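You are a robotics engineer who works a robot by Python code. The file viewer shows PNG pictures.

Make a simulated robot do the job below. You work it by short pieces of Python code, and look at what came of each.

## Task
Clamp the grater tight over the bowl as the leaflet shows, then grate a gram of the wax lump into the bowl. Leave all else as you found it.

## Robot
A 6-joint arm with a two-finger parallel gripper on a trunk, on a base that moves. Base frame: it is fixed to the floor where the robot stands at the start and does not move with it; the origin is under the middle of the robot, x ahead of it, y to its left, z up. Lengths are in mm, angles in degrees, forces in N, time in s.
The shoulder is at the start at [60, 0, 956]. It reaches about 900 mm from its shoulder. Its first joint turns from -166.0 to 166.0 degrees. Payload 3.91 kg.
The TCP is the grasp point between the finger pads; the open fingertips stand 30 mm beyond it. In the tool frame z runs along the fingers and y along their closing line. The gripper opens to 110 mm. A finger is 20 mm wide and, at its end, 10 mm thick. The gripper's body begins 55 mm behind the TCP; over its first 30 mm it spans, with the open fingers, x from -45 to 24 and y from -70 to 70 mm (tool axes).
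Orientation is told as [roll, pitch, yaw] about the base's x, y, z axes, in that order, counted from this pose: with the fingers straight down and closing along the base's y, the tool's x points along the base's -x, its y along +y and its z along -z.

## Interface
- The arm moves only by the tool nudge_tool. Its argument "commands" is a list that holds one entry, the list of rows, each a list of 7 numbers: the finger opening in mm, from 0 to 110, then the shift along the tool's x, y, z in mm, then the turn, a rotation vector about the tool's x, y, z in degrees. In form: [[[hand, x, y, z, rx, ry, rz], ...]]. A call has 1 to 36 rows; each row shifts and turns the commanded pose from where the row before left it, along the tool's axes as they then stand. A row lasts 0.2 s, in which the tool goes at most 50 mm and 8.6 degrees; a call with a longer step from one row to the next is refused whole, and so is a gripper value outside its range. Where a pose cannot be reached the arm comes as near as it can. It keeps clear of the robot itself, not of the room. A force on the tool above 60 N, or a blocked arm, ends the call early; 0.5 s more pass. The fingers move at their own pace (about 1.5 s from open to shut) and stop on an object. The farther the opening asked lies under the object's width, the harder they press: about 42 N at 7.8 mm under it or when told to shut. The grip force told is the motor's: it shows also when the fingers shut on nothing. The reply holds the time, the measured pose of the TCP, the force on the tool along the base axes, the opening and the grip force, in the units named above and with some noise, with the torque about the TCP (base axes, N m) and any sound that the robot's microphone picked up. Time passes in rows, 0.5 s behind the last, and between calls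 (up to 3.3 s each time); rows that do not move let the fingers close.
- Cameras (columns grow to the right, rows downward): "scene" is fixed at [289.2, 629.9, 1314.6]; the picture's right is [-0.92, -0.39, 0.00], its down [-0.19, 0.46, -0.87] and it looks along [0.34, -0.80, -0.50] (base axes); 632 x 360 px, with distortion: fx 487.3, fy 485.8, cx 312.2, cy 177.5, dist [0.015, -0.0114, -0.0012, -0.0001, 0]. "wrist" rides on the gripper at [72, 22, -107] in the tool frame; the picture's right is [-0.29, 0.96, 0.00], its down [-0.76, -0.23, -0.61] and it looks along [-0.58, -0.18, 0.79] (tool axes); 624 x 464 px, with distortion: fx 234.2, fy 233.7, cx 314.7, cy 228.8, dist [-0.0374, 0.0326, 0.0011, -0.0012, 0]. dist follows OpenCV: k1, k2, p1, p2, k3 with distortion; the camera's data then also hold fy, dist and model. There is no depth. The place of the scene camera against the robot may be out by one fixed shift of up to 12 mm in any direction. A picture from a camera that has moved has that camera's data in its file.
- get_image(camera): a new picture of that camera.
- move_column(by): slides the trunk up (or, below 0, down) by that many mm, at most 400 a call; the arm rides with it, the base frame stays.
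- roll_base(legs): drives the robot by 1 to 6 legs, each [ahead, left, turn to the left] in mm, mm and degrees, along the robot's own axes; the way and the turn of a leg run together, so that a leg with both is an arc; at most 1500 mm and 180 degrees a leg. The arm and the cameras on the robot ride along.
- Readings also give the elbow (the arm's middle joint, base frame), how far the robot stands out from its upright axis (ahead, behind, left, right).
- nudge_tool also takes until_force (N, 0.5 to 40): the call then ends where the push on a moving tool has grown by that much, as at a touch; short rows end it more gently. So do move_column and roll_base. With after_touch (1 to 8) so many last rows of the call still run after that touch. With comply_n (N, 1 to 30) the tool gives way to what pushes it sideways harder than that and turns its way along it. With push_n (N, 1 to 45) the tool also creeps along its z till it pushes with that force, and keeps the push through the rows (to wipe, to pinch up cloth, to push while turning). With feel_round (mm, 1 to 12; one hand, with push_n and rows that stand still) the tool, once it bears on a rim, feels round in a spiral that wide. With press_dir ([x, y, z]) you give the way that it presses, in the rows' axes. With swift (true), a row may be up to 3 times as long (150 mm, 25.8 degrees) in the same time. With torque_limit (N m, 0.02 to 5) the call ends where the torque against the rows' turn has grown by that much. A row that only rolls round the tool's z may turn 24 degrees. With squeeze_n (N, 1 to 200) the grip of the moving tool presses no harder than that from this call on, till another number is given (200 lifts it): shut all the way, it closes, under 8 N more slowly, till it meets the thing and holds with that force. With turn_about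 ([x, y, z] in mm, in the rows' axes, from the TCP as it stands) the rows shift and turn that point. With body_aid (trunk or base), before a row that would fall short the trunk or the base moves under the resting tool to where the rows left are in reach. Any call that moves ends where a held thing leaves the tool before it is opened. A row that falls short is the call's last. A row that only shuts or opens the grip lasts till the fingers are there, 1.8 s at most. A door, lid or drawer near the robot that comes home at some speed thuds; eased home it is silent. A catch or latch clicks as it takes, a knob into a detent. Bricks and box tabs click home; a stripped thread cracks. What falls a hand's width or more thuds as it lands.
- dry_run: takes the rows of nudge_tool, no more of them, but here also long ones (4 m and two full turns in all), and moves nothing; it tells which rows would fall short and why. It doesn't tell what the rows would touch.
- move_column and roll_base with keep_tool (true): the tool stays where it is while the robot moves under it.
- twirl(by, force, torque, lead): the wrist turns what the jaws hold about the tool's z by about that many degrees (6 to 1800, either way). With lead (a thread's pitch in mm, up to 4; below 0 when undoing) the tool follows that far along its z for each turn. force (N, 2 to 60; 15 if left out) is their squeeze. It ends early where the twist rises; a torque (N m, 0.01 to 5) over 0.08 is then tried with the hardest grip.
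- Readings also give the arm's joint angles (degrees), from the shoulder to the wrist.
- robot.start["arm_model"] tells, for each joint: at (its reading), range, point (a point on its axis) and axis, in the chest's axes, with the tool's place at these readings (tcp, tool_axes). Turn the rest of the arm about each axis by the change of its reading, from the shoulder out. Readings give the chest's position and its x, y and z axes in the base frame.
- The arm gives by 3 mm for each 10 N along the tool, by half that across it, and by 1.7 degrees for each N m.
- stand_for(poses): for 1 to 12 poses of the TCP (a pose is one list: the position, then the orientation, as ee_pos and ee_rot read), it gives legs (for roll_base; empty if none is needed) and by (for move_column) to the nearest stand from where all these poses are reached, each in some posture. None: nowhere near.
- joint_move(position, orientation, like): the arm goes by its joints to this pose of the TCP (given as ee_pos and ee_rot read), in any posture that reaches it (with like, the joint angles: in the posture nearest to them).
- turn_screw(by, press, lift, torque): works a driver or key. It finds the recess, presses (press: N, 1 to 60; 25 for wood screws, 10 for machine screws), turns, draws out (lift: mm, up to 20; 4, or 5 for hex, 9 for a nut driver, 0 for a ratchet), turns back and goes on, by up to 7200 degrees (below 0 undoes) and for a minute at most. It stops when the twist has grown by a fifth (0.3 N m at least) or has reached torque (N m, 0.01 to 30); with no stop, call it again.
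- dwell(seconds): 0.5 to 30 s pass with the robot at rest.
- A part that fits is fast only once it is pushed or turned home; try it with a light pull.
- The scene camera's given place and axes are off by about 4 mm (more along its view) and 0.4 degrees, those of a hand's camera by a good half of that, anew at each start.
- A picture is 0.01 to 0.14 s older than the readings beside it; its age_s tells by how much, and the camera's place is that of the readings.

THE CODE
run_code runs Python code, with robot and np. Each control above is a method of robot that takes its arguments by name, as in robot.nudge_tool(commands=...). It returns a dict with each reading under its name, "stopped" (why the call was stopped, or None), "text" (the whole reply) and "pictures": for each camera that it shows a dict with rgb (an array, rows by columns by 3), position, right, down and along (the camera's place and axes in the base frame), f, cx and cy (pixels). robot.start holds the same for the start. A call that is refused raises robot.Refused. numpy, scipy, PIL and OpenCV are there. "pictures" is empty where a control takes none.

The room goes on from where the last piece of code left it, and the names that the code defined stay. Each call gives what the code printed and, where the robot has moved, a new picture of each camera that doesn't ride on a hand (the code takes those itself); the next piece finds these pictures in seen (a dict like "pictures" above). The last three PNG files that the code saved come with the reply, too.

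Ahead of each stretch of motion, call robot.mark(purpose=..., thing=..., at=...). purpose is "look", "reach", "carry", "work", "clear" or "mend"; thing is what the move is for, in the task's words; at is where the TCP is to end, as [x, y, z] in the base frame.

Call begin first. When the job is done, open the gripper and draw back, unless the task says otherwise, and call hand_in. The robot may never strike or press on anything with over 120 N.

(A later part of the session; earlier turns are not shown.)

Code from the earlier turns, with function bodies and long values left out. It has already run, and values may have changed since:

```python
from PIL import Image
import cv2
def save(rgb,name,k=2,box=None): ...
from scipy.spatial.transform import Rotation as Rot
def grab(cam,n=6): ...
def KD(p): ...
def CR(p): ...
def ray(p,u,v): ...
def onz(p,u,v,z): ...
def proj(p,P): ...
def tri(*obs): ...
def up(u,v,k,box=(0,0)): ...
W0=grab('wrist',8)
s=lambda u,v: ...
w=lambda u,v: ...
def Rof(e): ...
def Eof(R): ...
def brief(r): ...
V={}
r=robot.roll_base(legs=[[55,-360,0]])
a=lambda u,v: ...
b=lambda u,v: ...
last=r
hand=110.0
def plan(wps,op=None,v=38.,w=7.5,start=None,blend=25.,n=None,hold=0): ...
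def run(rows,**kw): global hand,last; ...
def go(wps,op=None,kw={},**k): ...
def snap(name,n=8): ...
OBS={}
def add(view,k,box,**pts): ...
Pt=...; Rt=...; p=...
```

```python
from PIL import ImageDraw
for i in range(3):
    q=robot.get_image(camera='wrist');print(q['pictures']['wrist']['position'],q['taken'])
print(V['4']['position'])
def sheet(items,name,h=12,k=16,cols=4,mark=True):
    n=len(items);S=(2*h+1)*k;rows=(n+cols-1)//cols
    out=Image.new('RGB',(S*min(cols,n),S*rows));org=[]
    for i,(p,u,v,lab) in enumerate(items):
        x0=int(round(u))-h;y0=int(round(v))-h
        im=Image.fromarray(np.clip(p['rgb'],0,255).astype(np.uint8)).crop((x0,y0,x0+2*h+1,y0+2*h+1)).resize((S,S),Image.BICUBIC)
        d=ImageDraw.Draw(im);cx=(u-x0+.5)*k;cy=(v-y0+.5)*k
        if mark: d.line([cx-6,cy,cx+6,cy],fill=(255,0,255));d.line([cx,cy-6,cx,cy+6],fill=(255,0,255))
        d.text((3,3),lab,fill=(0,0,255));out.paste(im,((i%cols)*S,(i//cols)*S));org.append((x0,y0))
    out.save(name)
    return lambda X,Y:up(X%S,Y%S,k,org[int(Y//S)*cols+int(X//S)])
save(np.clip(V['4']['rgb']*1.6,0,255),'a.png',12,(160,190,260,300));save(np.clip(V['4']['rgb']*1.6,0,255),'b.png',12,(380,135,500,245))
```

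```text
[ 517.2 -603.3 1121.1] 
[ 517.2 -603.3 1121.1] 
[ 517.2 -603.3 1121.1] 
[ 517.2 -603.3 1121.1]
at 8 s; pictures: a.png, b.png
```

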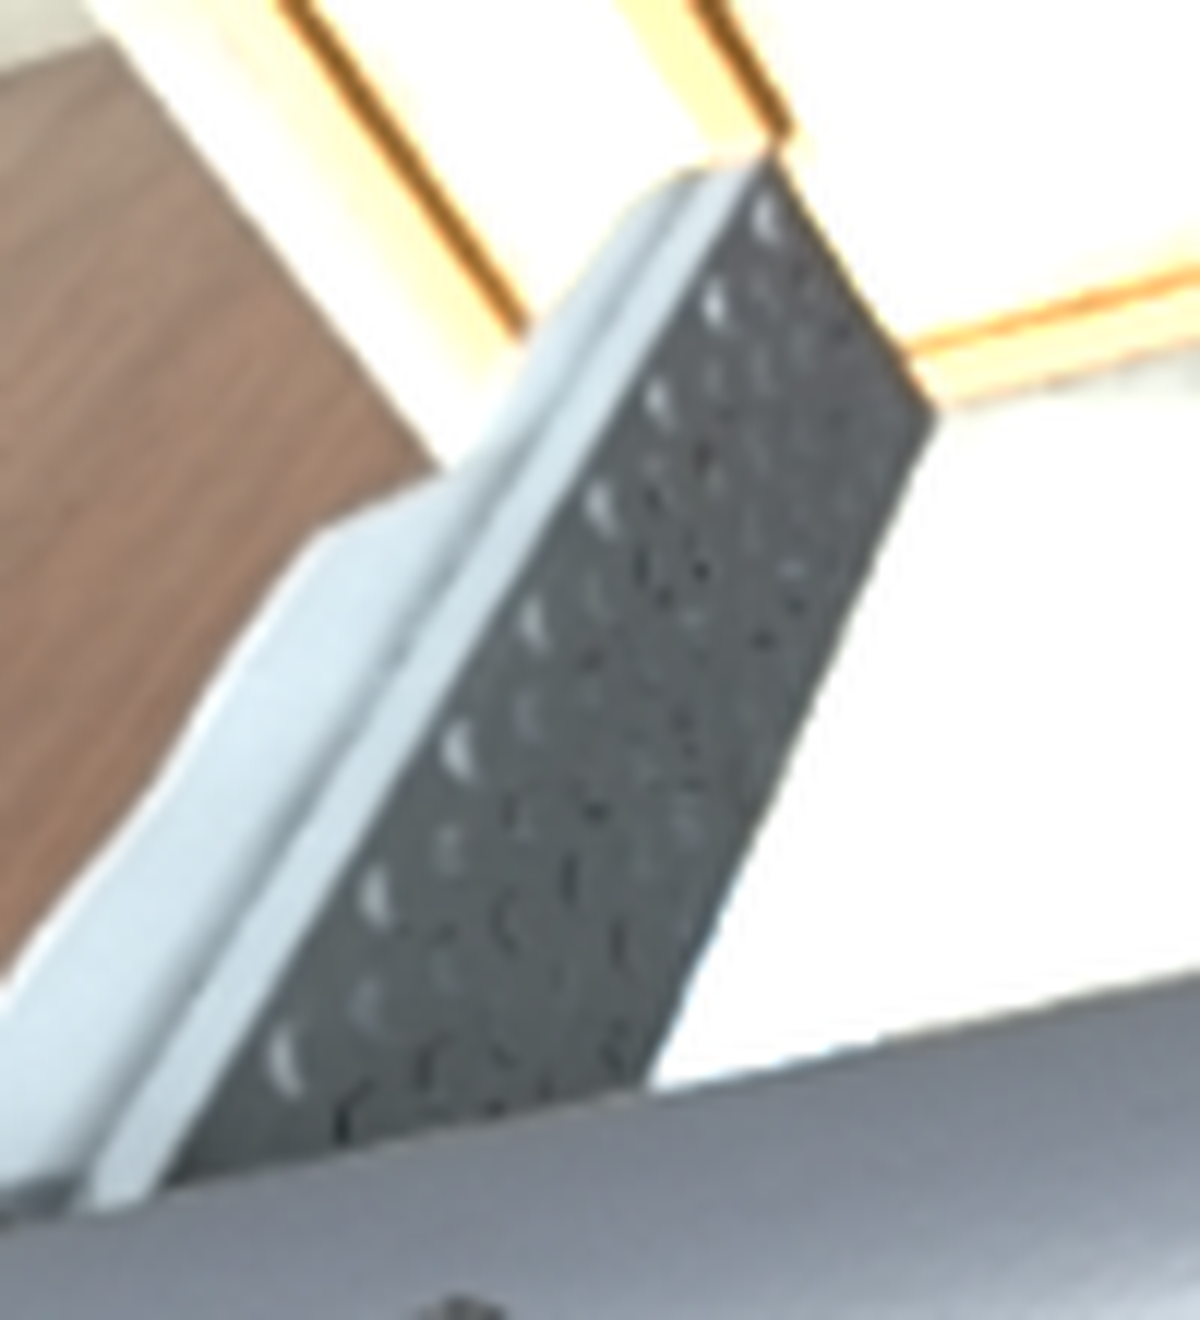

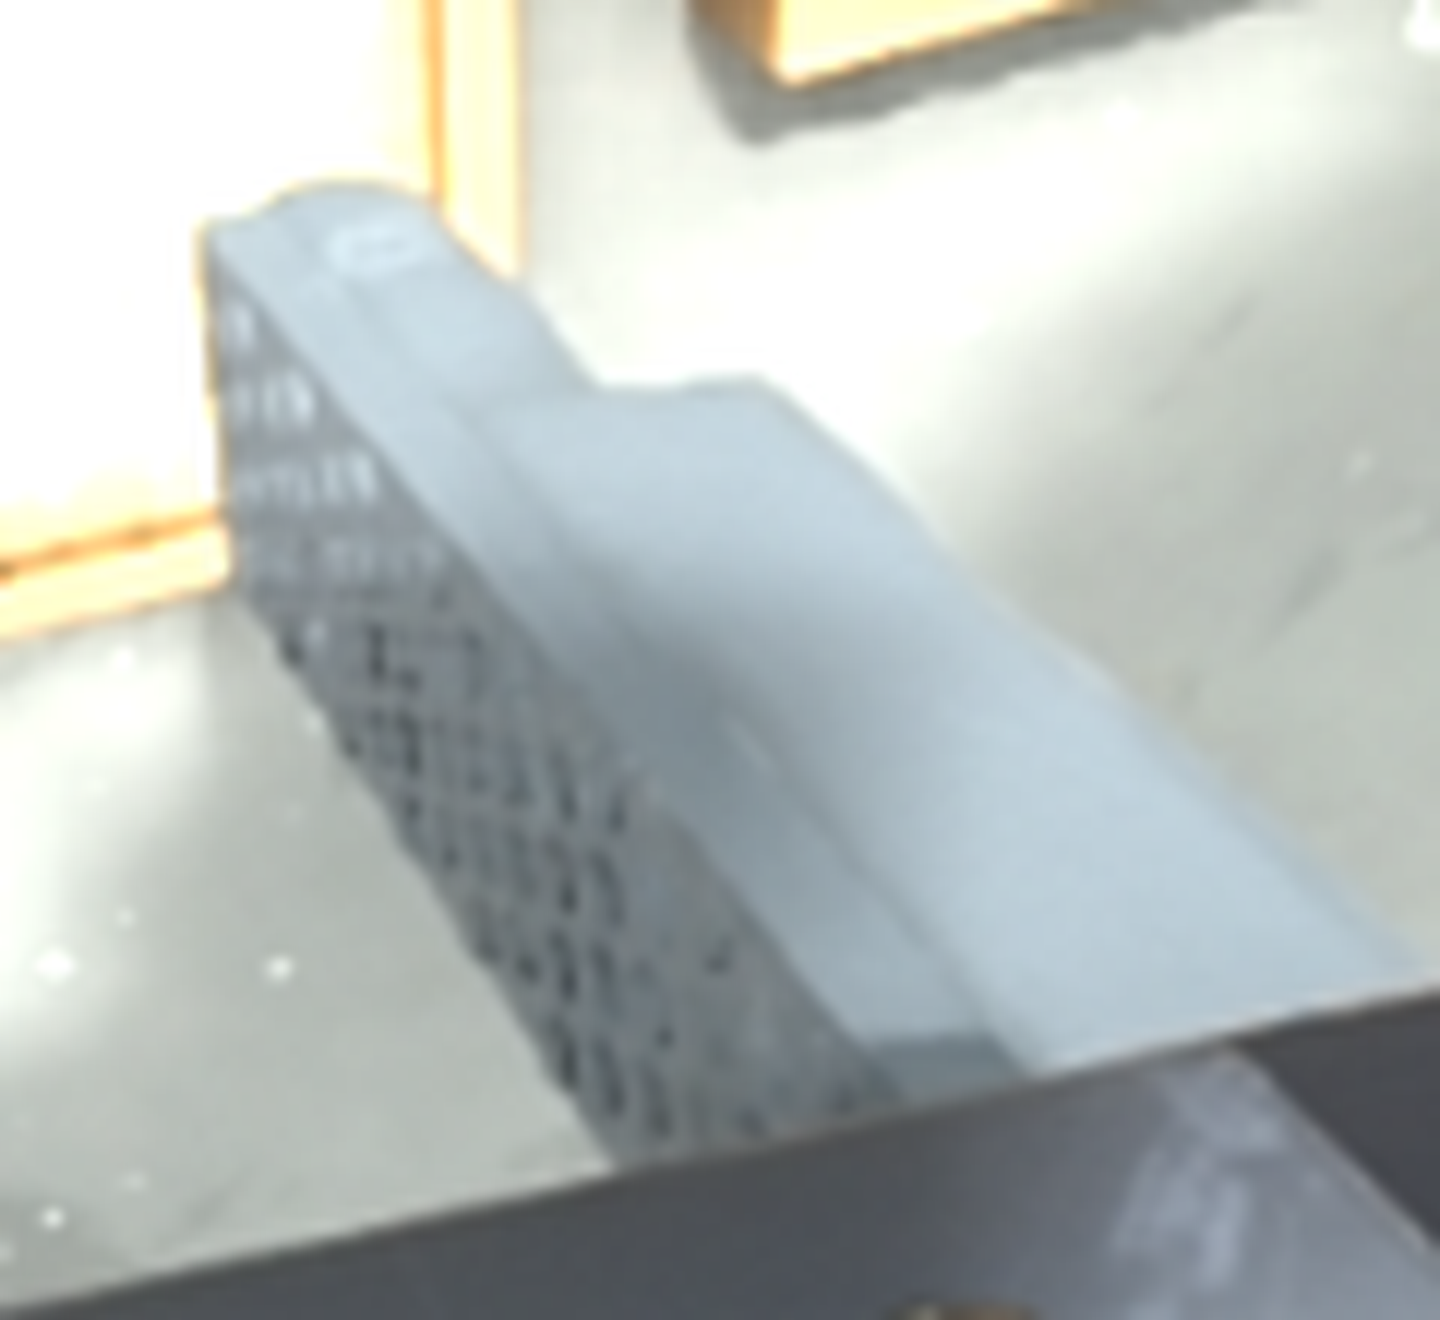

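```python
from scipy.optimize import least_squares
from scipy.sparse import lil_matrix
C0=np.array([71.7,21.8,-107.1]);RC0=Rot.from_rotvec([-25.72,-34.76,102.55],degrees=True).as_matrix()
Kw,Dw=KD(W0)
def pj(c):
    x=c[...,0]/c[...,2];y=c[...,1]/c[...,2];r2=x*x+y*y;k1,k2,p1,p2,_=Dw;f=1+k1*r2+k2*r2*r2
    return np.stack([(x*f+2*p1*x*y+p2*(r2+2*x*x))*Kw[0,0]+Kw[0,2],(y*f+p1*(r2+2*y*y)+2*p2*x*y)*Kw[1,1]+Kw[1,2]],-1)
V['0']['r']=robot.start
def toolpose(p):
    Rc=Rot.from_matrix(CR(p)@RC0.T);Re=Rot.from_matrix(Rof(p['r']['ee_rot']))
    Pc=p['position']-Rc.as_matrix()@C0
    return (Pc+np.array(p['r']['ee_pos']))/2,Rot.concatenate([Rc,Re]).mean().as_matrix()
FING=[((1,-1),110.1,up(770,150,12,(160,190))),((-1,-1),110.1,up(940,418,12,(160,190))),((1,1),110.1,up(202,228,12,(380,135))),((-1,1),110.1,up(236,595,12,(380,135)))]
rv=lambda a:Rot.from_rotvec(a,degrees=True).as_matrix()
X={};B={};T={};CAM=np.zeros(6);TOBS={};XT={}
CONS=[lambda X,XT:(X['s1t']-X['s1b'])[:2]/.1,lambda X,XT:(X['s2t']-X['s2b'])[:2]/.1,lambda X,XT:(X['s1t']-X['s2t'])[2:]/.1]
def level(*ns): return lambda X,XT:np.array([X[n][2]-X[ns[0]][2] for n in ns[1:]])/.15
CONS+=[level('rh1','rh2','r1','r2','r3','r4'),level('g1','g2','g3','g4'),level('bh1','bh2'),level('n1','n2'),level('bc2','bc1','bc3','s1b','s2b','p1b')]
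def BA(fing=True,show=True):
    global CAM
    names=[n for n,o in OBS.items() if len(o)>1];views=sorted({v for n in names for v in OBS[n]})
    tp={v:toolpose(V[v]) for v in views}
    x0=np.r_[CAM,9.5,30,0,np.zeros(6*len(views)),np.concatenate([X[n] if n in X else tri(*[(V[v],*uv) for v,uv in OBS[n].items()])[0] for n in names])]
    ob=[(i,views.index(v),uv,n,v) for i,n in enumerate(names) for v,uv in OBS[n].items()]
    I=np.array([o[0] for o in ob]);J=np.array([o[1] for o in ob]);U=np.array([o[2] for o in ob]);nv=len(views)
    sg=np.array([[1.5]*3+[.15]*3 if v in('0','1') else [.6]*3+[.08]*3 for v in views])
    TP=np.array([tp[v][0] for v in views]);TR=np.array([tp[v][1] for v in views])
    def un(x):
        C=C0+x[:3];RC=rv(x[3:6])@RC0;d=x[9:9+6*nv].reshape(-1,6);P=x[9+6*nv:].reshape(-1,3)
        Pt=TP+d[:,:3];Rt=rv(d[:,3:])@TR
        return C,RC,d,P,Pt,Rt,Pt+Rt@C,Rt@RC
    def res(x):
        C,RC,d,P,Pt,Rt,Pc,Rc=un(x)
        e=(pj(np.einsum('ni,nij->nj',P[I]-Pc[J],Rc[J]))-U)/.3
        o=[e.ravel(),(d/sg).ravel(),x[:3]/4,x[3:6]/.35,[(x[6]-9.5)/1,(x[7]-29.5)/1.,x[8]/.7]]
        if fing:
            for (a,b),op,uv in FING:o.append((pj((np.array([a*x[6],b*(op/2+x[8]),x[7]])-C)@RC)-uv)/.4)
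        D=dict(zip(names,P));o+=[np.atleast_1d(c(D,None)) for c in CONS]
        return np.concatenate(o)
    s=least_squares(res,x0,loss='soft_l1',f_scale=2.);x=s.x;C,RC,d,P,Pt,Rt,Pc,Rc=un(x);CAM=x[:6].copy()
    X.update(dict(zip(names,P)))
    for j,v in enumerate(views):
        B[v]=dict(V[v],position=Pc[j],right=Rc[j][:,0],down=Rc[j][:,1],along=Rc[j][:,2]);T[v]=(Pt[j],Rt[j])
    B['tool']=dict(W0,position=C,right=RC[:,0],down=RC[:,1],along=RC[:,2])
    e=s.fun[:2*len(ob)].reshape(-1,2)*.3;sd=np.sqrt(np.diag(np.linalg.pinv(s.jac.T@s.jac)))
    print('cam',x[:9].round(2),'sd',sd[:9].round(2),'rms',np.sqrt((e**2).mean()).round(2))
    print('big',[(o[3],o[4],ee.round(1).tolist()) for o,ee in zip(ob,e) if np.linalg.norm(ee)>.9])
    if show:
        for v,dd in zip(views,d):print(v,dd.round(2))
np.set_printoptions(suppress=True,precision=2,linewidth=160)
BA()
for n in X:print(n,X[n])
print(T['4'][0],Eof(T['4'][1]))
```

```text
cam [-3.73  1.84  4.45 -0.22 -0.02 -0.12  9.85 29.25  0.43] sd [0.91 0.41 1.88 0.09 0.12 0.1  0.21 0.99 0.69] rms 0.34
big [('r1', '0', [1.1, 0.7]), ('r1', '3', [-1.3, 1.0]), ('r2', '3', [0.2, -1.2]), ('s2t', '2', [0.5, 1.1])]
0 [-0.75 -0.89  0.67  0.05  0.04 -0.12]
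1 [-0.66  0.12 -0.05  0.08 -0.02 -0.09]
2 [-0.12  0.28  0.81  0.05  0.02 -0.03]
3 [ 0.28 -0.78 -0.6  -0.04 -0.01  0.01]
4 [ 0.07  0.55 -0.24 -0.01 -0.01  0.04]
rh1 [ 596.37 -603.81  926.02]
rh2 [ 595.72 -661.46  926.06]
s1t [ 524.64 -440.72  972.59]
s1b [ 524.58 -440.74  861.91]
p1b [ 551.81 -209.97  861.91]
bc1 [ 482.92 -166.98  861.8 ]
bc2 [ 455.89 -483.52  861.87]
bh1 [ 515.08 -533.68  853.61]
g1 [ 514.97 -563.94  926.13]
g2 [ 550.81 -573.33  926.15]
r1 [ 576.9  -587.1   925.89]
r2 [ 615.93 -588.03  925.96]
r4 [ 576.56 -676.16  926.07]
r3 [ 615.97 -676.99  925.99]
bh2 [ 572.27 -540.12  853.63]
g3 [ 531.65 -650.13  926.19]
g4 [ 495.4  -641.    926.19]
n1 [ 521.96 -788.3   857.63]
s2t [ 582.51 -445.42  972.56]
s2b [ 582.55 -445.38  861.9 ]
n2 [ 576.64 -748.11  857.65]
bc3 [ 642.46 -500.08  861.88]
[ 586.36 -631.84 1012.99] [-0.17  0.13 -5.08]
at 8 s; pictures: none, as the robot has not moved
```

```python
def here(v): return (T[v][0],Eof(T[v][1]))
robot.mark(purpose='reach',thing='red post of the grating stand',at=[596.2,-632.4,922])
go([([596.2,-632.4,965],[0,0,-0.5]),([596.2,-632.4,922],None)],start=here('4'),v=28,blend=15)
go_=run([[75,0,0,0,0,0,0]]*2)
snap('5');save(V['5']['rgb'],'w.png',3,(0,0,624,340))
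```

```text
t 10.0 pos [595.2, -631.7, 923.9] rot [0.2, 0.0, -0.6] F [0.5, 0.2, 0.1] M [0.01, -0.03, -0.01] open 110.1 g 0.0 stop None J [29.1, 50.8, 0.0, 66.3, 0.1, 62.9, -28.4]
   > joints allow a turn about the tool's z of: [200.0, -140.0]
t 11.0 pos [595.1, -632.0, 923.8] rot [0.2, 0.1, -0.6] F [0.3, 0.3, 0.6] M [-0.02, 0.01, 0.02] open 89.7 g 41.9 stop None J [29.1, 50.7, 0.0, 66.3, 0.1, 63.0, -28.4]
   > mean force: [-0.49, 0.3, -0.12]
   > joints allow a turn about the tool's z of: [200.0, -140.0]
at 11 s; pictures: scene, w.png
```

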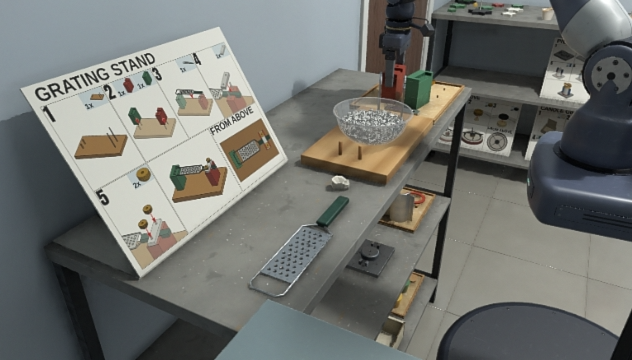

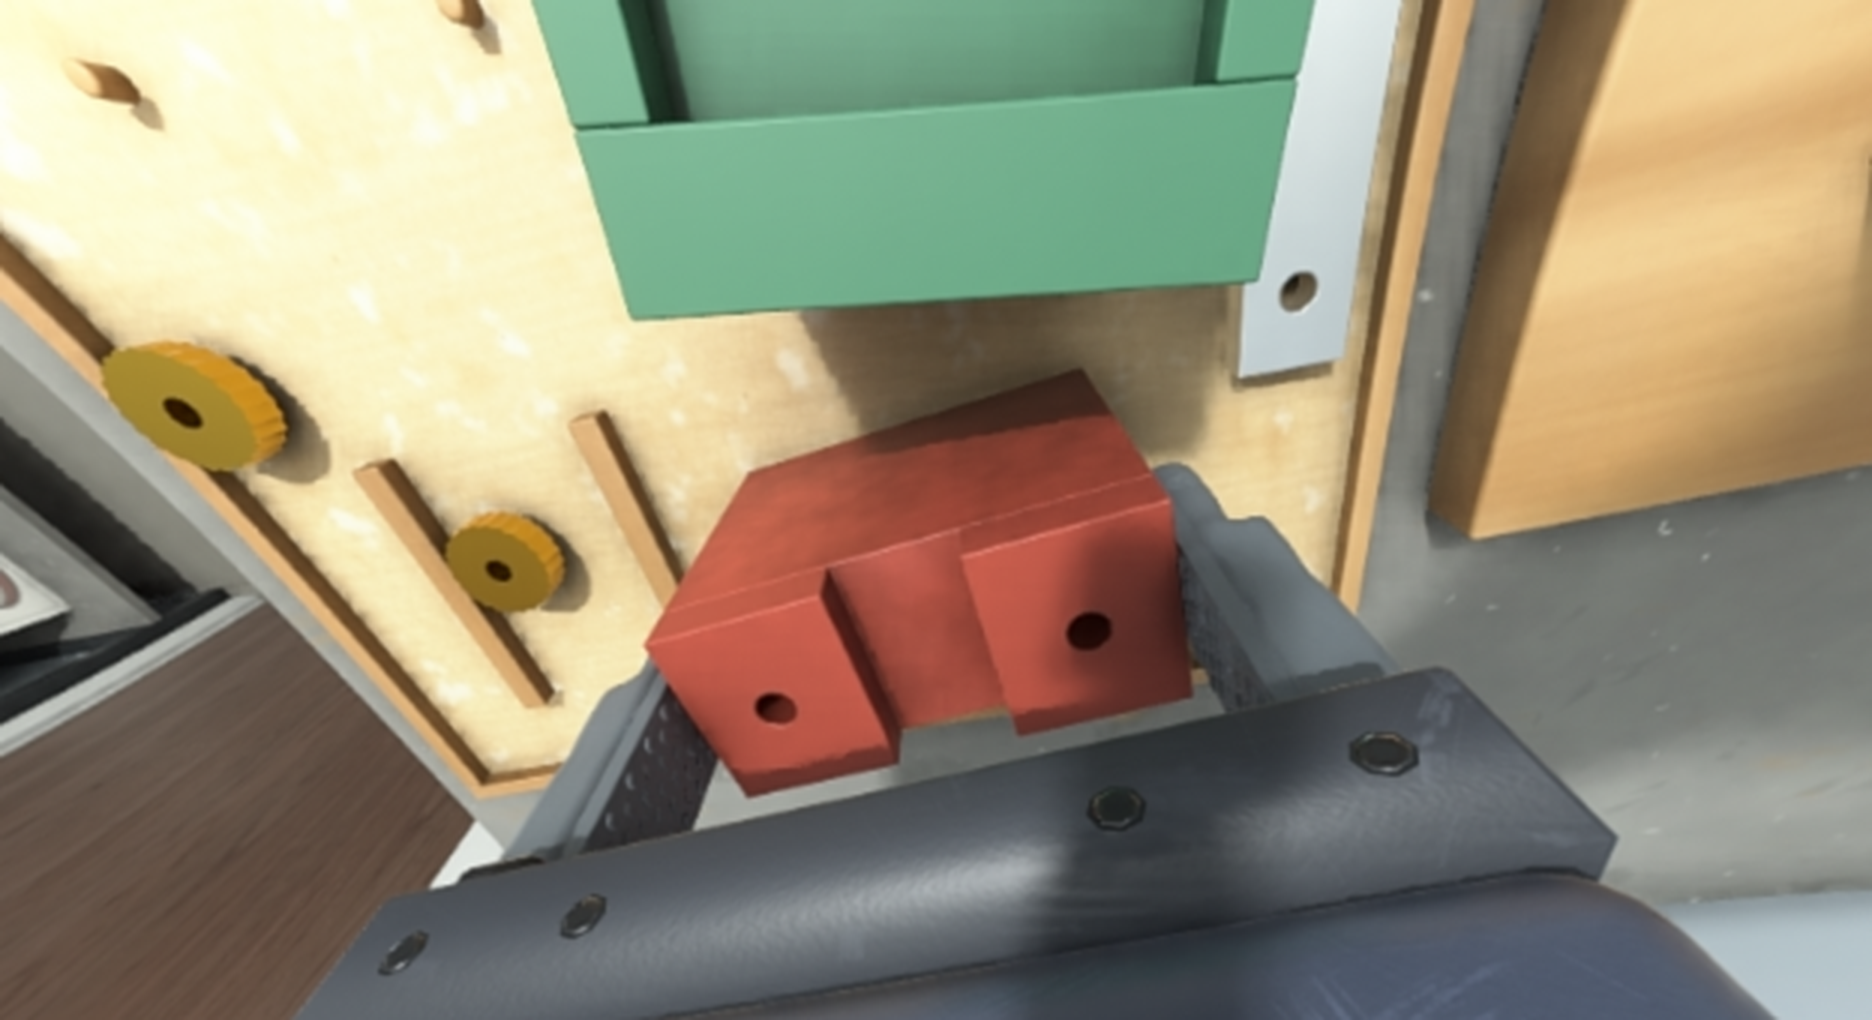

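```python
add('5',3,(0,0),bh2=(1298,290),g2=(1258,281),g3=(632,319),n1=(181.5,411.5),n2=(498,570),bc3=(1472,539),rb1=(1082,368),rb4=(750,472))
add('4',3,(0,0),rb1=(1042,325),rb4=(817,417));add('3',3,(0,0),rb1=(768,522))
BA()
print(X['rb1'],X['rb4'],X['rh1'],X['rh2'])
def intool(v,P): return T[v][1].T@(np.array(P)-T[v][0])
RH={}
for n,uv in dict(rh1=(1088.5,630.5),rh2=(776,708),r1=(1170,498),r2=(1193,696),r3=(748,798),r4=(645,647),k1=(963,557),k2=(819,597),k3=(898,764),k4=(1019,736)).items():
    P=onz(B['5'],*up(*uv,3),X['rh1'][2]);RH[n]=intool('5',P);print(n,P,RH[n],X.get(n))
print(T['5'][0],Eof(T['5'][1]))
print(robot.dry_run(commands=[plan([([596,-632,1030],[0,0,-0.5]),([553,-470,1085],[0,0,85.1])])])['text'])
```

```text
cam [-3.7   1.92  4.48 -0.2  -0.04 -0.1   9.85 29.25  0.43] sd [0.9  0.4  1.87 0.08 0.11 0.09 0.21 0.99 0.68] rms 0.33
big [('g1', '1', [-0.9, 0.2]), ('r1', '0', [1.1, 0.8]), ('r1', '3', [-1.3, 1.0]), ('r2', '3', [0.2, -1.2]), ('s2t', '2', [0.5, 1.1])]
0 [-0.63 -1.04  0.65  0.05  0.03 -0.13]
1 [-0.57  0.09 -0.04  0.08 -0.01 -0.1 ]
2 [-0.14  0.24  0.88  0.06  0.02 -0.03]
3 [ 0.24 -0.82 -0.53 -0.04  0.01 -0.01]
4 [-0.09  0.68 -0.11  0.    0.01  0.01]
5 [ 0.19 -0.   -0.21 -0.02 -0.04  0.05]
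[ 576.11 -587.44  847.02] [ 574.92 -674.54  848.51] [ 596.07 -603.67  926.54] [ 595.38 -661.23  926.59]
rh1 [ 596.15 -603.    926.54] [-0.72 28.66 -2.58] [ 596.07 -603.67  926.54]
rh2 [ 595.69 -660.74  926.54] [ -0.8  -29.09  -2.65] [ 595.38 -661.23  926.59]
r1 [ 576.44 -587.03  926.54] [19.14 44.44 -2.57] [ 576.64 -586.99  926.41]
r2 [ 615.89 -587.28  926.54] [-20.32  44.56  -2.56] [ 615.62 -587.94  926.47]
r3 [ 615.54 -676.56  926.54] [-20.79 -44.72  -2.66] [ 615.58 -676.74  926.52]
r4 [ 576.56 -676.37  926.54] [ 18.18 -44.9   -2.67] [ 576.24 -675.89  926.6 ]
k1 [ 576.63 -619.39  926.54] [18.64 12.08 -2.6 ] None
k2 [ 576.51 -643.85  926.54] [ 18.54 -12.38  -2.63] None
k3 [ 615.73 -644.16  926.54] [-20.68 -12.33  -2.62] None
k4 [ 615.75 -619.87  926.54] [-20.48  11.97  -2.6 ] None
[ 595.16 -631.64  923.92] [ 0.06 -0.01 -0.53]
every row is in reach
at 11 s; pictures: scene
```

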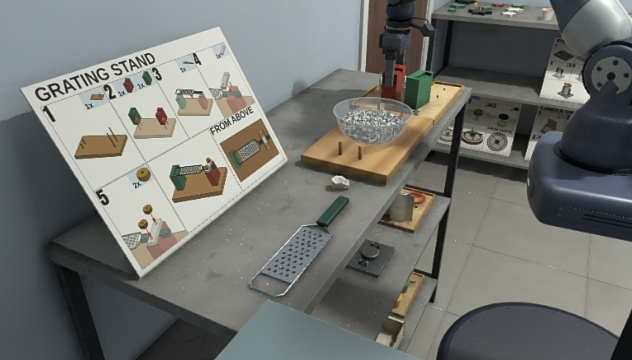

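```python
robot.mark(purpose='carry',thing='red post onto the two long studs',at=[553.5,-443,940])
rows=plan([([595,-632,1030],None),([551,-473,1072],[0,0,-94.9])],start=here('5'),blend=20)
d=robot.dry_run(commands=[rows])['text'];print(d,len(rows))
if 'every row' in d:
    run(rows);snap('6');save(V['6']['rgb'],'w.png',3,(0,0,624,340))
```

```text
every row is in reach 18
t 15.1 pos [551.1, -474.8, 1073.5] rot [-0.2, 0.2, -95.0] F [0.2, 0.2, -2.1] M [-0.01, 0.0, 0.0] open 89.7 g 42.1 stop None J [14.1, 26.1, 0.0, 79.1, 0.2, 74.9, 81.1]
   > joints allow a turn about the tool's z of: [90.0, -250.0]
at 15 s; pictures: scene, w.png
```

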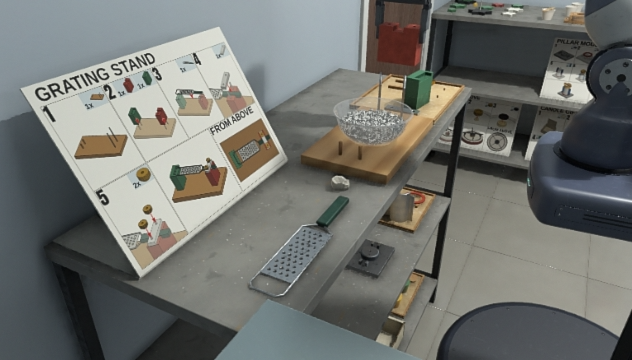

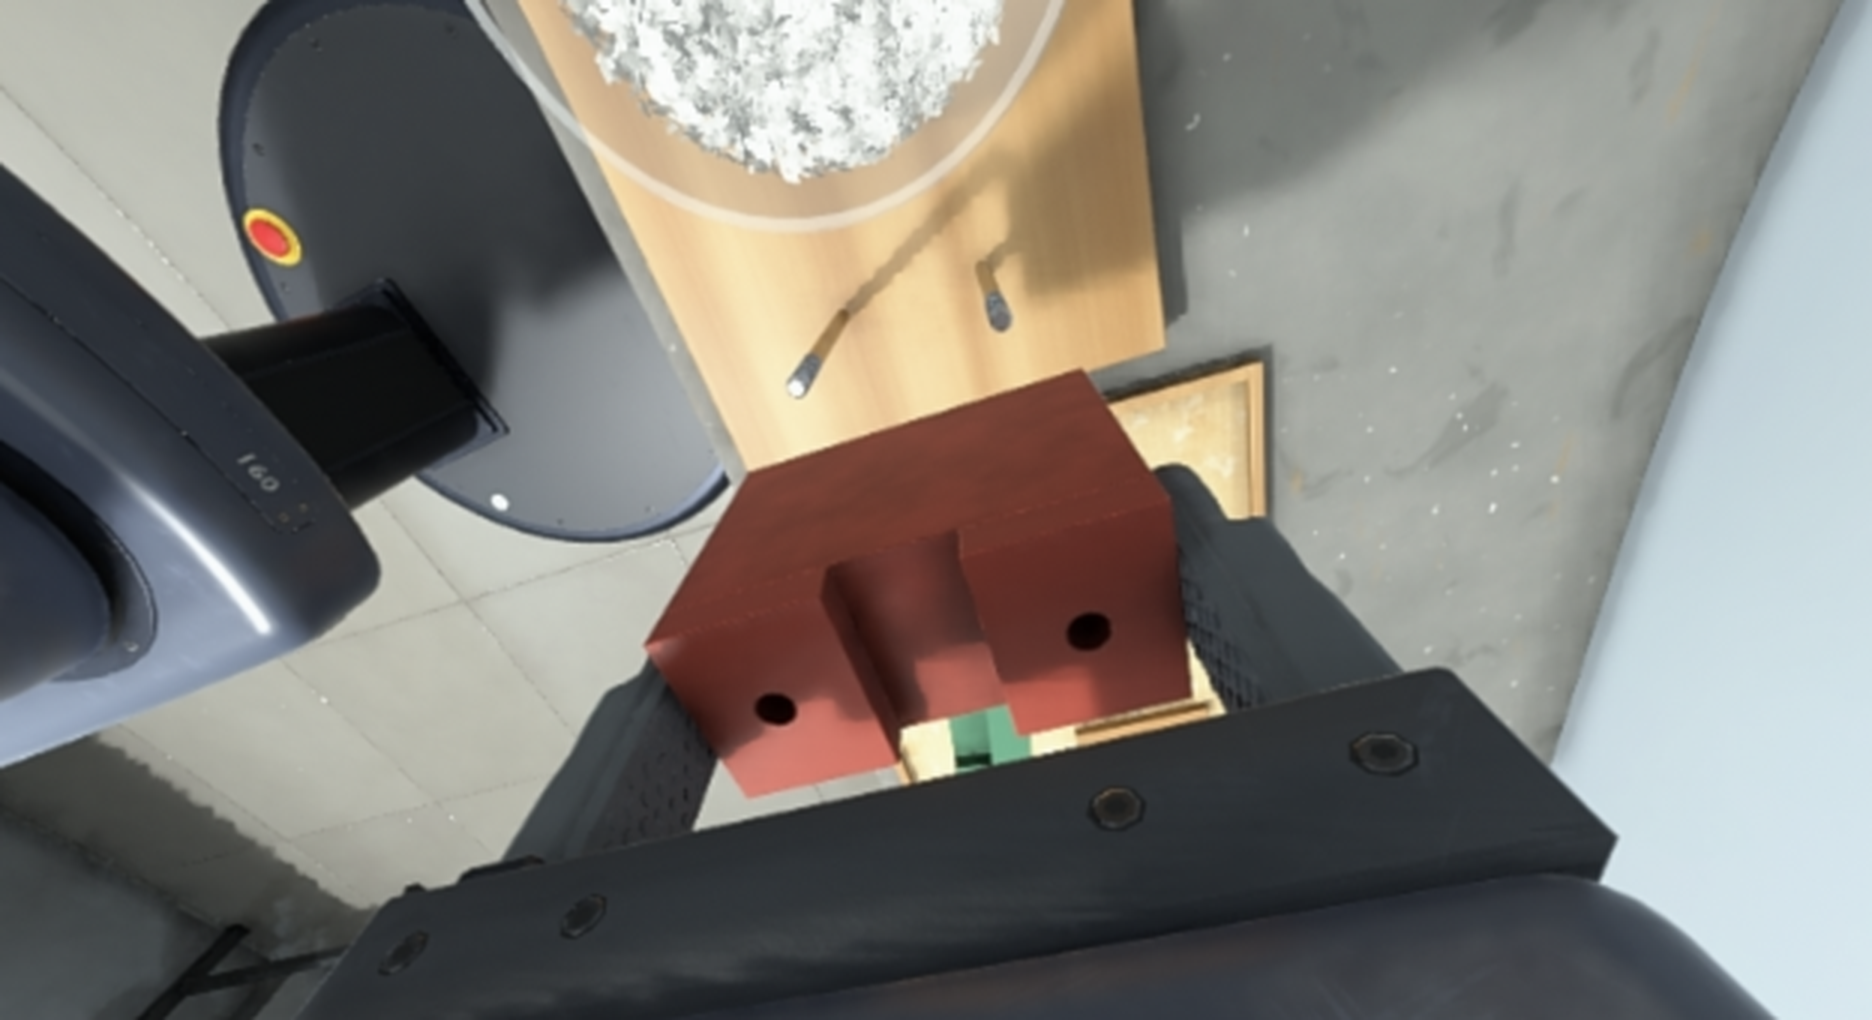

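```python
add('6',3,(0,0),s1t=(796,387),s2t=(1000,319),s1b=(843,316),s2b=(984,266),bc3=(1164,348))
BA()
it=[(V[v],*OBS[n][v],n+' '+v) for n in('s1t','s2t','s1b','s2b') for v in '236']
sh=sheet(it,'a.png',h=10,k=18,cols=3)
for n in('s1t','s2t'):print(n,X[n],intool('6',X[n]))
```

```text
cam [-3.28  2.19  3.72 -0.16 -0.04 -0.1   9.91 29.28  0.77] sd [0.54 0.32 1.31 0.07 0.09 0.09 0.17 0.99 0.39] rms 0.32
big [('g1', '1', [-0.9, 0.2]), ('r1', '0', [1.1, 0.8]), ('r1', '3', [-1.3, 1.1]), ('r2', '3', [0.2, -1.2]), ('s2t', '2', [0.5, 1.1])]
0 [-0.67 -1.17  0.53  0.07  0.03 -0.12]
1 [-0.61  0.08 -0.16  0.1  -0.01 -0.09]
2 [-0.16  0.3   0.87  0.07  0.02 -0.03]
3 [ 0.21 -0.79 -0.53 -0.03  0.   -0.01]
4 [-0.14  0.65 -0.01  0.01  0.01  0.01]
5 [ 0.16 -0.03 -0.12 -0.02 -0.04  0.05]
6 [ 0.14 -0.01 -0.15  0.    0.04  0.  ]
s1t [ 524.03 -440.66  973.69] [ 31.46 -29.49  99.71]
s2t [ 581.94 -445.34  973.66] [31.8  28.61 99.62]
at 15 s; pictures: a.png
```

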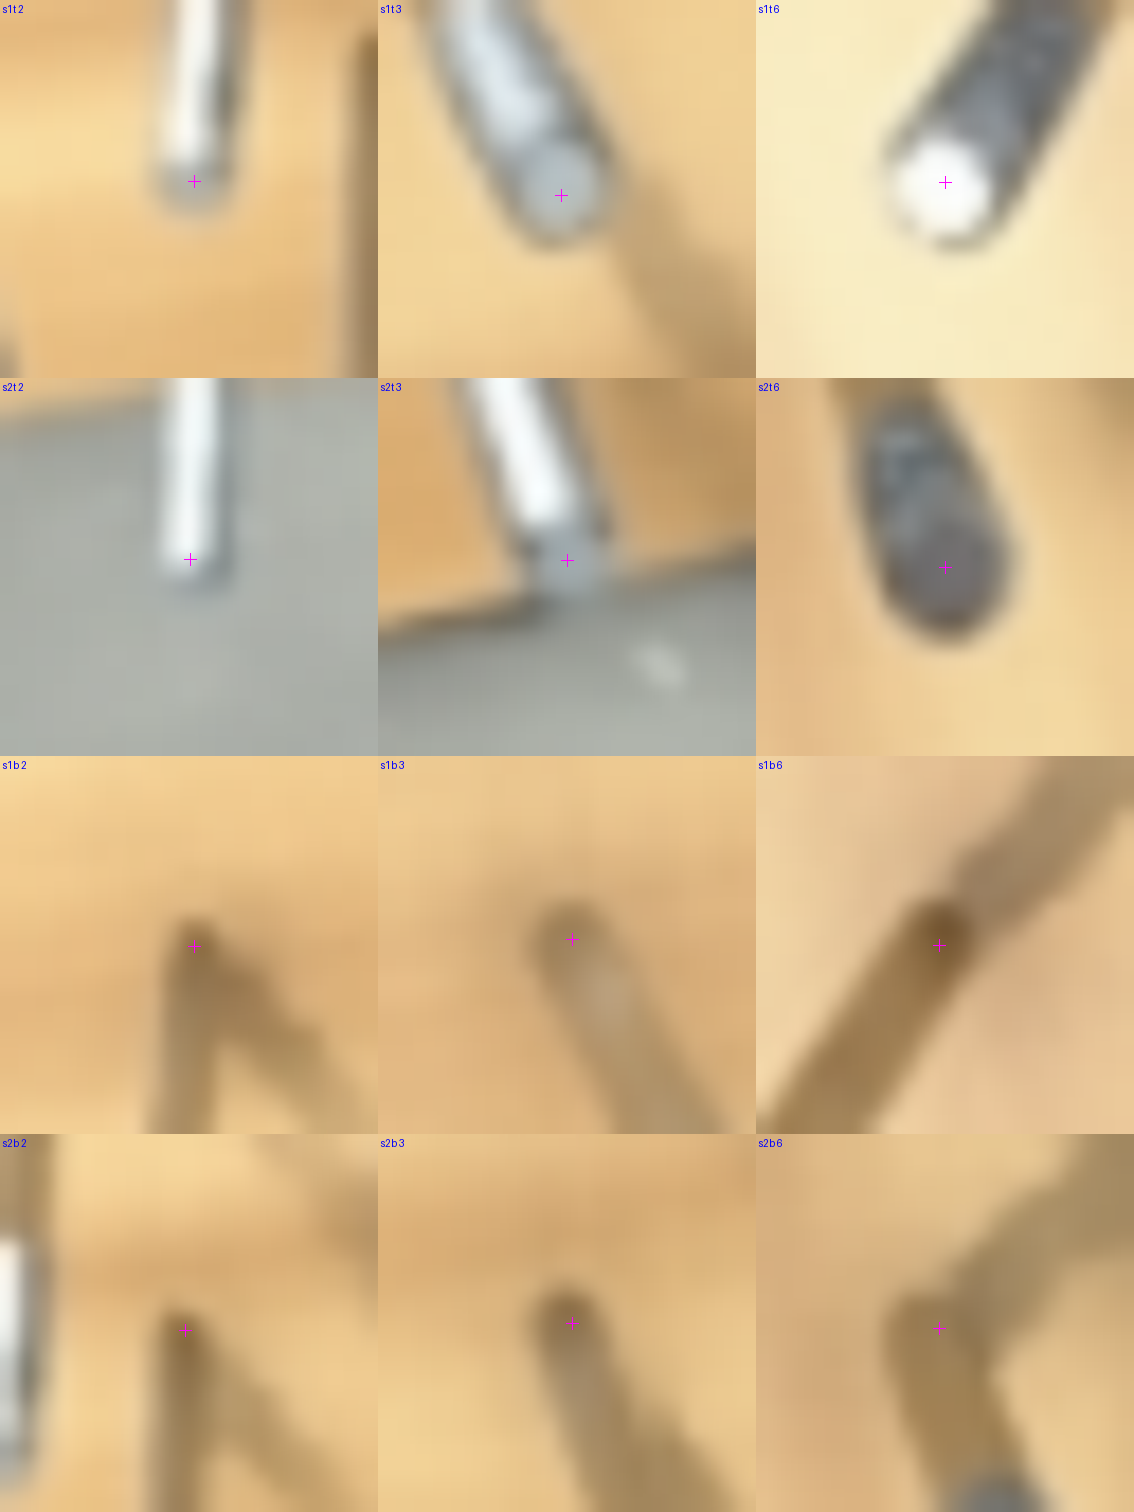

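```python
OBS['s2t']['2']=sh(195,578);OBS['s1t']['6']=sh(943,189);OBS['s1t']['3']=sh(560,189)
del OBS['r1']['3'],OBS['r1']['0'],OBS['r2']['3']
BA(show=False)
def redtarget():
    h=[onz(B['5'],*up(*uv,3),X['rh1'][2]) for uv in((776,708),(1088.5,630.5))]
    ht=[intool('5',p-[0,0,79.5]) for p in h]
    d=X['s2t']-X['s1t'];e=h[1]-h[0]
    ang=np.degrees(np.arctan2(d[1],d[0])-np.arctan2(e[1],e[0]))
    R=rv([0,0,ang])@T['5'][1];P=(X['s1t']+X['s2t'])/2-R@(ht[0]+ht[1])/2
    print(ht,P,Eof(R));return P,Eof(R)
P,E=redtarget()
go([(P+[0,0,12],E),(P+[0,0,5],E)],start=here('6'),v=15,blend=6)
snap('7');save(V['7']['rgb'],'w.png',3,(0,0,624,340))
```

```text
cam [-3.2   2.21  3.62 -0.16 -0.05 -0.09  9.92 29.29  0.82] sd [0.54 0.32 1.32 0.07 0.09 0.09 0.18 0.99 0.4 ] rms 0.25
big []
[array([ -0.26, -28.95,  75.9 ]), array([-0.17, 28.77, 75.96])] [ 552.95 -442.72 1049.86] [  0.06  -0.01 -94.64]
t 16.4 pos [552.7, -441.0, 1055.3] rot [0.0, 0.1, -94.6] F [-0.2, 0.3, -2.4] M [-0.01, -0.02, 0.01] open 89.7 g 42.1 stop None J [9.9, 26.3, 0.0, 82.1, 0.2, 71.4, 84.8]
   > joints allow a turn about the tool's z of: [80.0, -250.0]
at 16 s; pictures: scene, w.png
```

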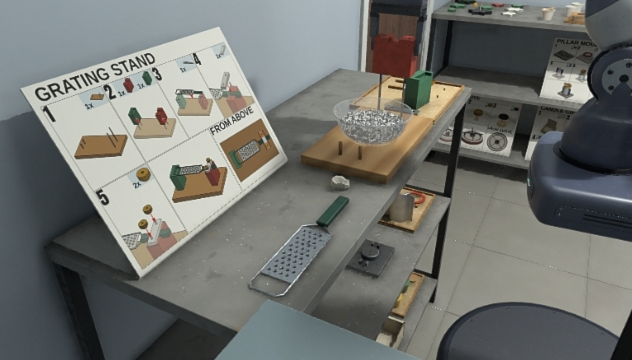

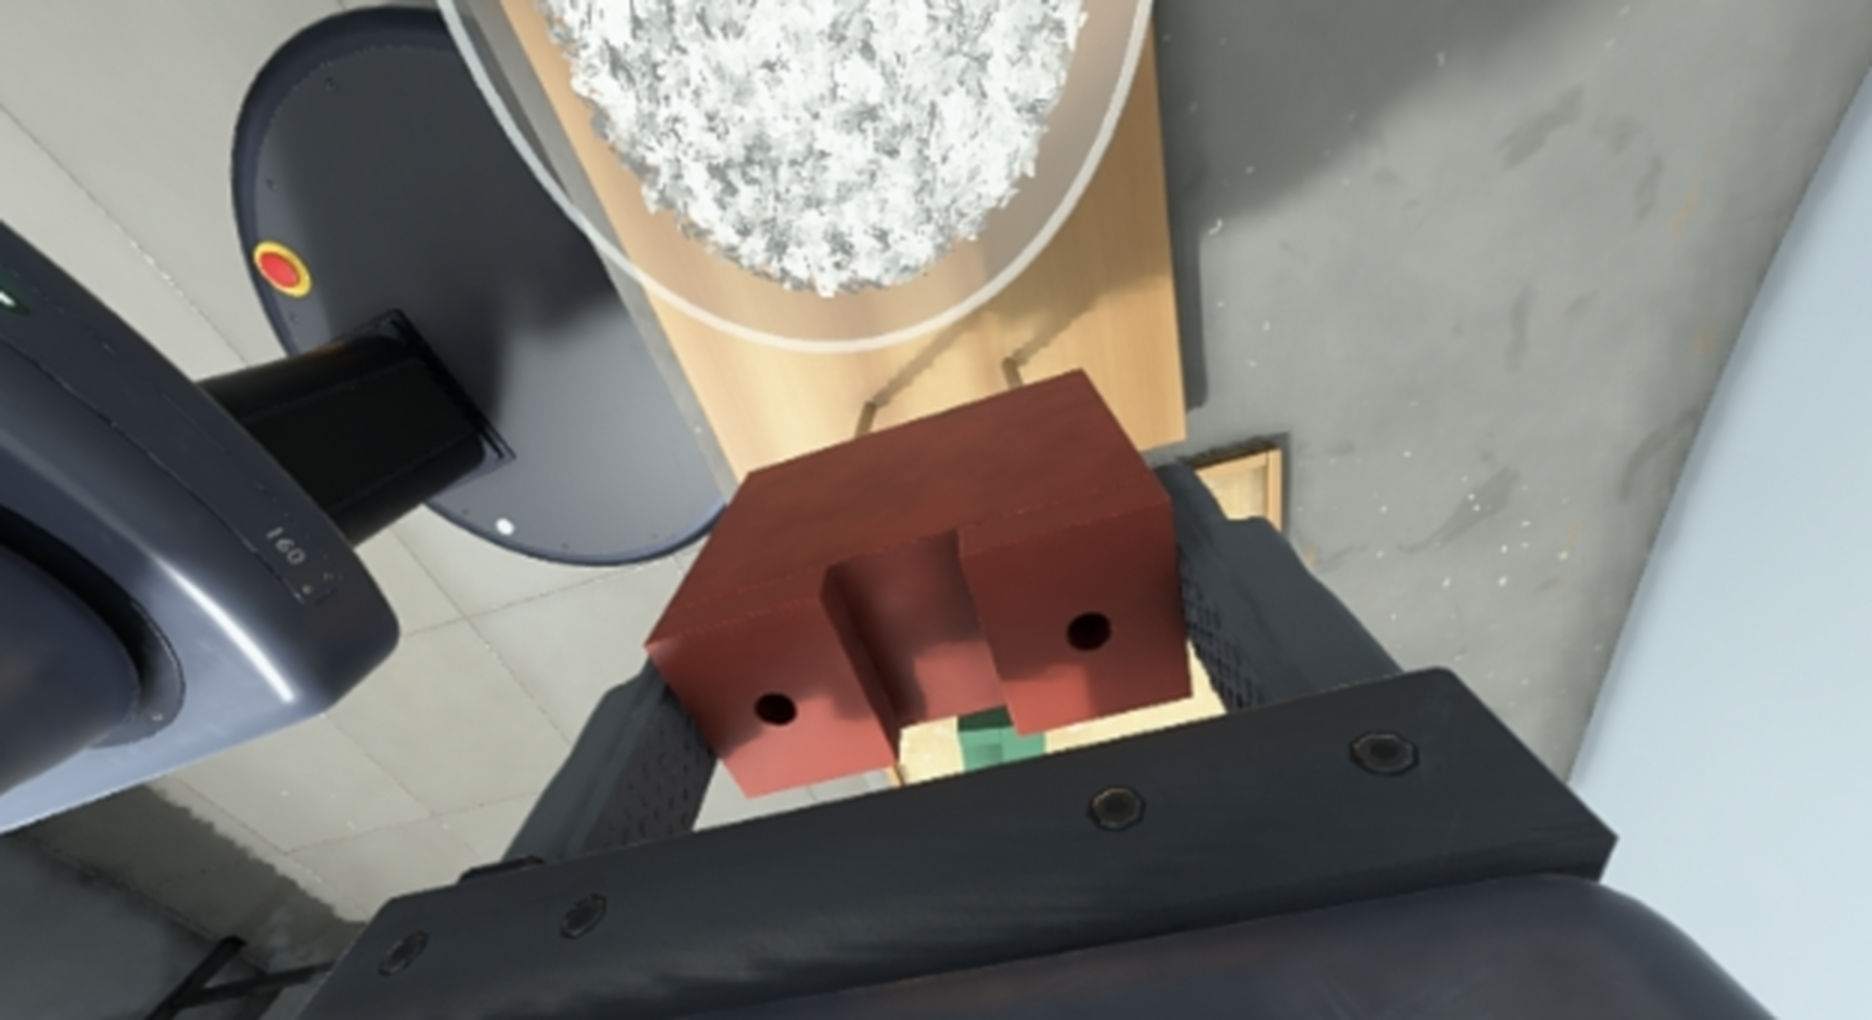

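```python
def camof(v):
    if v in B: return B[v]
    P,R=toolpose(V[v]);t=B['tool'];Rc=R@CR(t)
    return dict(V[v],position=P+R@t['position'],right=Rc[:,0],down=Rc[:,1],along=Rc[:,2])
def patch(p,c,h,res):
    g=np.arange(-h,h+1)*res;G=np.stack(np.broadcast_arrays(c[0]+g[None,:],c[1]+g[:,None],c[2]),-1)
    uv=pj((G-p['position'])@CR(p)).astype(np.float32)
    return cv2.remap(p['gray'],uv[...,0],uv[...,1],cv2.INTER_CUBIC),uv
def auto(a,others,polys,N=25,thr=.9):
    """polys: [(polygon in 3x px, z)] of still things in view a"""
    cams={v:camof(v) for v in [a]+others}
    for p in cams.values(): p['gray']=p['rgb'].mean(2).astype(np.float32)
    pa=cams[a];cnt=0
    for k,(poly,z) in enumerate(polys):
        m=np.zeros(pa['gray'].shape,np.uint8);cv2.fillPoly(m,[(np.array(poly)/3).astype(np.int32)],255)
        fs=cv2.goodFeaturesToTrack(pa['gray'],N,.03,9,mask=m,blockSize=5)
        for i,(u,v) in enumerate([] if fs is None else fs[:,0]):
            c=onz(pa,u,v,z);res=np.linalg.norm(c-pa['position'])/234/2;t,_=patch(pa,c,8,res)
            for b in others:
                im,uv=patch(cams[b],c,20,res)
                if uv.min()<2 or uv[...,0].max()>621 or uv[...,1].max()>340: continue
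                sc=cv2.matchTemplate(im,t,cv2.TM_CCOEFF_NORMED);y,x=np.unravel_index(sc.argmax(),sc.shape)
                if sc[y,x]<thr or not(0<x<24 and 0<y<24): continue
                q=lambda l,m,r:(l-r)/(2*(l-2*m+r))
                d=np.array([x-12+q(*sc[y,x-1:x+2]),y-12+q(*sc[y-1:y+2,x]),0])*res
                n=f'_{a}_{k}_{i}';OBS.setdefault(n,{})[a]=(float(u),float(v));OBS[n][b]=tuple(pj((c+d-cams[b]['position'])@CR(cams[b])));X.setdefault(n,c);cnt+=1
    print('matches',cnt)
add('7',3,(0,0),s1b=(869.5,407),s2b=(1010,364),bc3=(1185,438))
auto('6',['7','3','4','5'],[([(1180,10),(1780,10),(1560,700),(1300,480),(1290,330),(1200,320)],841)],N=22,thr=.92)
auto('6',['7'],[([(0,0),(1,0),(1,1)],0),([(620,20),(980,20),(900,130),(790,170),(680,110)],900)],N=14)
BA();P,E=redtarget();print(here('7'))
print(np.array([X[n][2] for n in X if n.startswith('_6_0') and len(OBS[n])>2]))
```

```text
matches 22
matches 6
cam [-3.29  2.19  3.97 -0.16 -0.08 -0.08  9.89 29.27  0.69] sd [0.49 0.3  1.25 0.06 0.08 0.09 0.17 0.99 0.35] rms 0.21
big []
0 [-0.68 -1.23  0.42  0.09  0.02 -0.12]
1 [-0.69  0.15 -0.2   0.11 -0.01 -0.08]
2 [-0.27  0.38  0.63  0.06  0.02 -0.02]
3 [ 0.25 -0.7  -0.42 -0.01  0.03  0.01]
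4 [-0.15  0.64  0.03  0.02  0.    0.  ]
5 [ 0.23 -0.05 -0.12 -0.01 -0.05  0.04]
6 [ 0.36  0.32 -0.02  0.02  0.03  0.01]
7 [-0.2  -0.45 -0.08 -0.02  0.04 -0.04]
[array([ -0.42, -29.02,  76.26]), array([-0.34, 28.72, 76.32])] [ 553.24 -442.52 1049.86] [  0.07  -0.02 -94.71]
(array([ 552.24, -441.48, 1055.16]), array([  0.07,   0.08, -94.62]))
[838.39 839.07 838.61 839.16]
at 16 s; pictures: none, as the robot has not moved
```

```python
def steps(ds,op=None,R=None):
    """ds: base-frame steps [dx,dy,dz(,dyaw)]"""
    R=Rof(last['ee_rot']) if R is None else R;rows=[]
    for d in ds:
        a=[0,0,d[3]] if len(d)==4 else (d[3:] if len(d)==6 else [0,0,0])
        rows.append([float(hand if op is None else op),*map(float,R.T@np.array(d[:3],float)),*map(float,R.T@np.array(a,float))]);R=rv(a)@R
    return rows
run(steps([[1,-1,-1,-0.1],[0,0,-1]]+[[0,0,-1.5]]*5+[[0,0,-3]]*2+[[0,0,-5]]*4,R=T['7'][1]),until_force=5)
snap('8');save(V['8']['rgb'],'w.png',3,(0,0,624,340))
```

```text
t 19.4 pos [553.4, -442.4, 1018.9] rot [0.1, 0.4, -94.8] F [1.1, 2.3, -2.2] M [0.12, -0.01, -0.04] open 89.7 g 42.7 stop None J [10.3, 29.1, 0.0, 84.9, 0.4, 66.0, 84.4]
   > joints allow a turn about the tool's z of: [80.0, -250.0]
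at 19 s; pictures: scene, w.png
```

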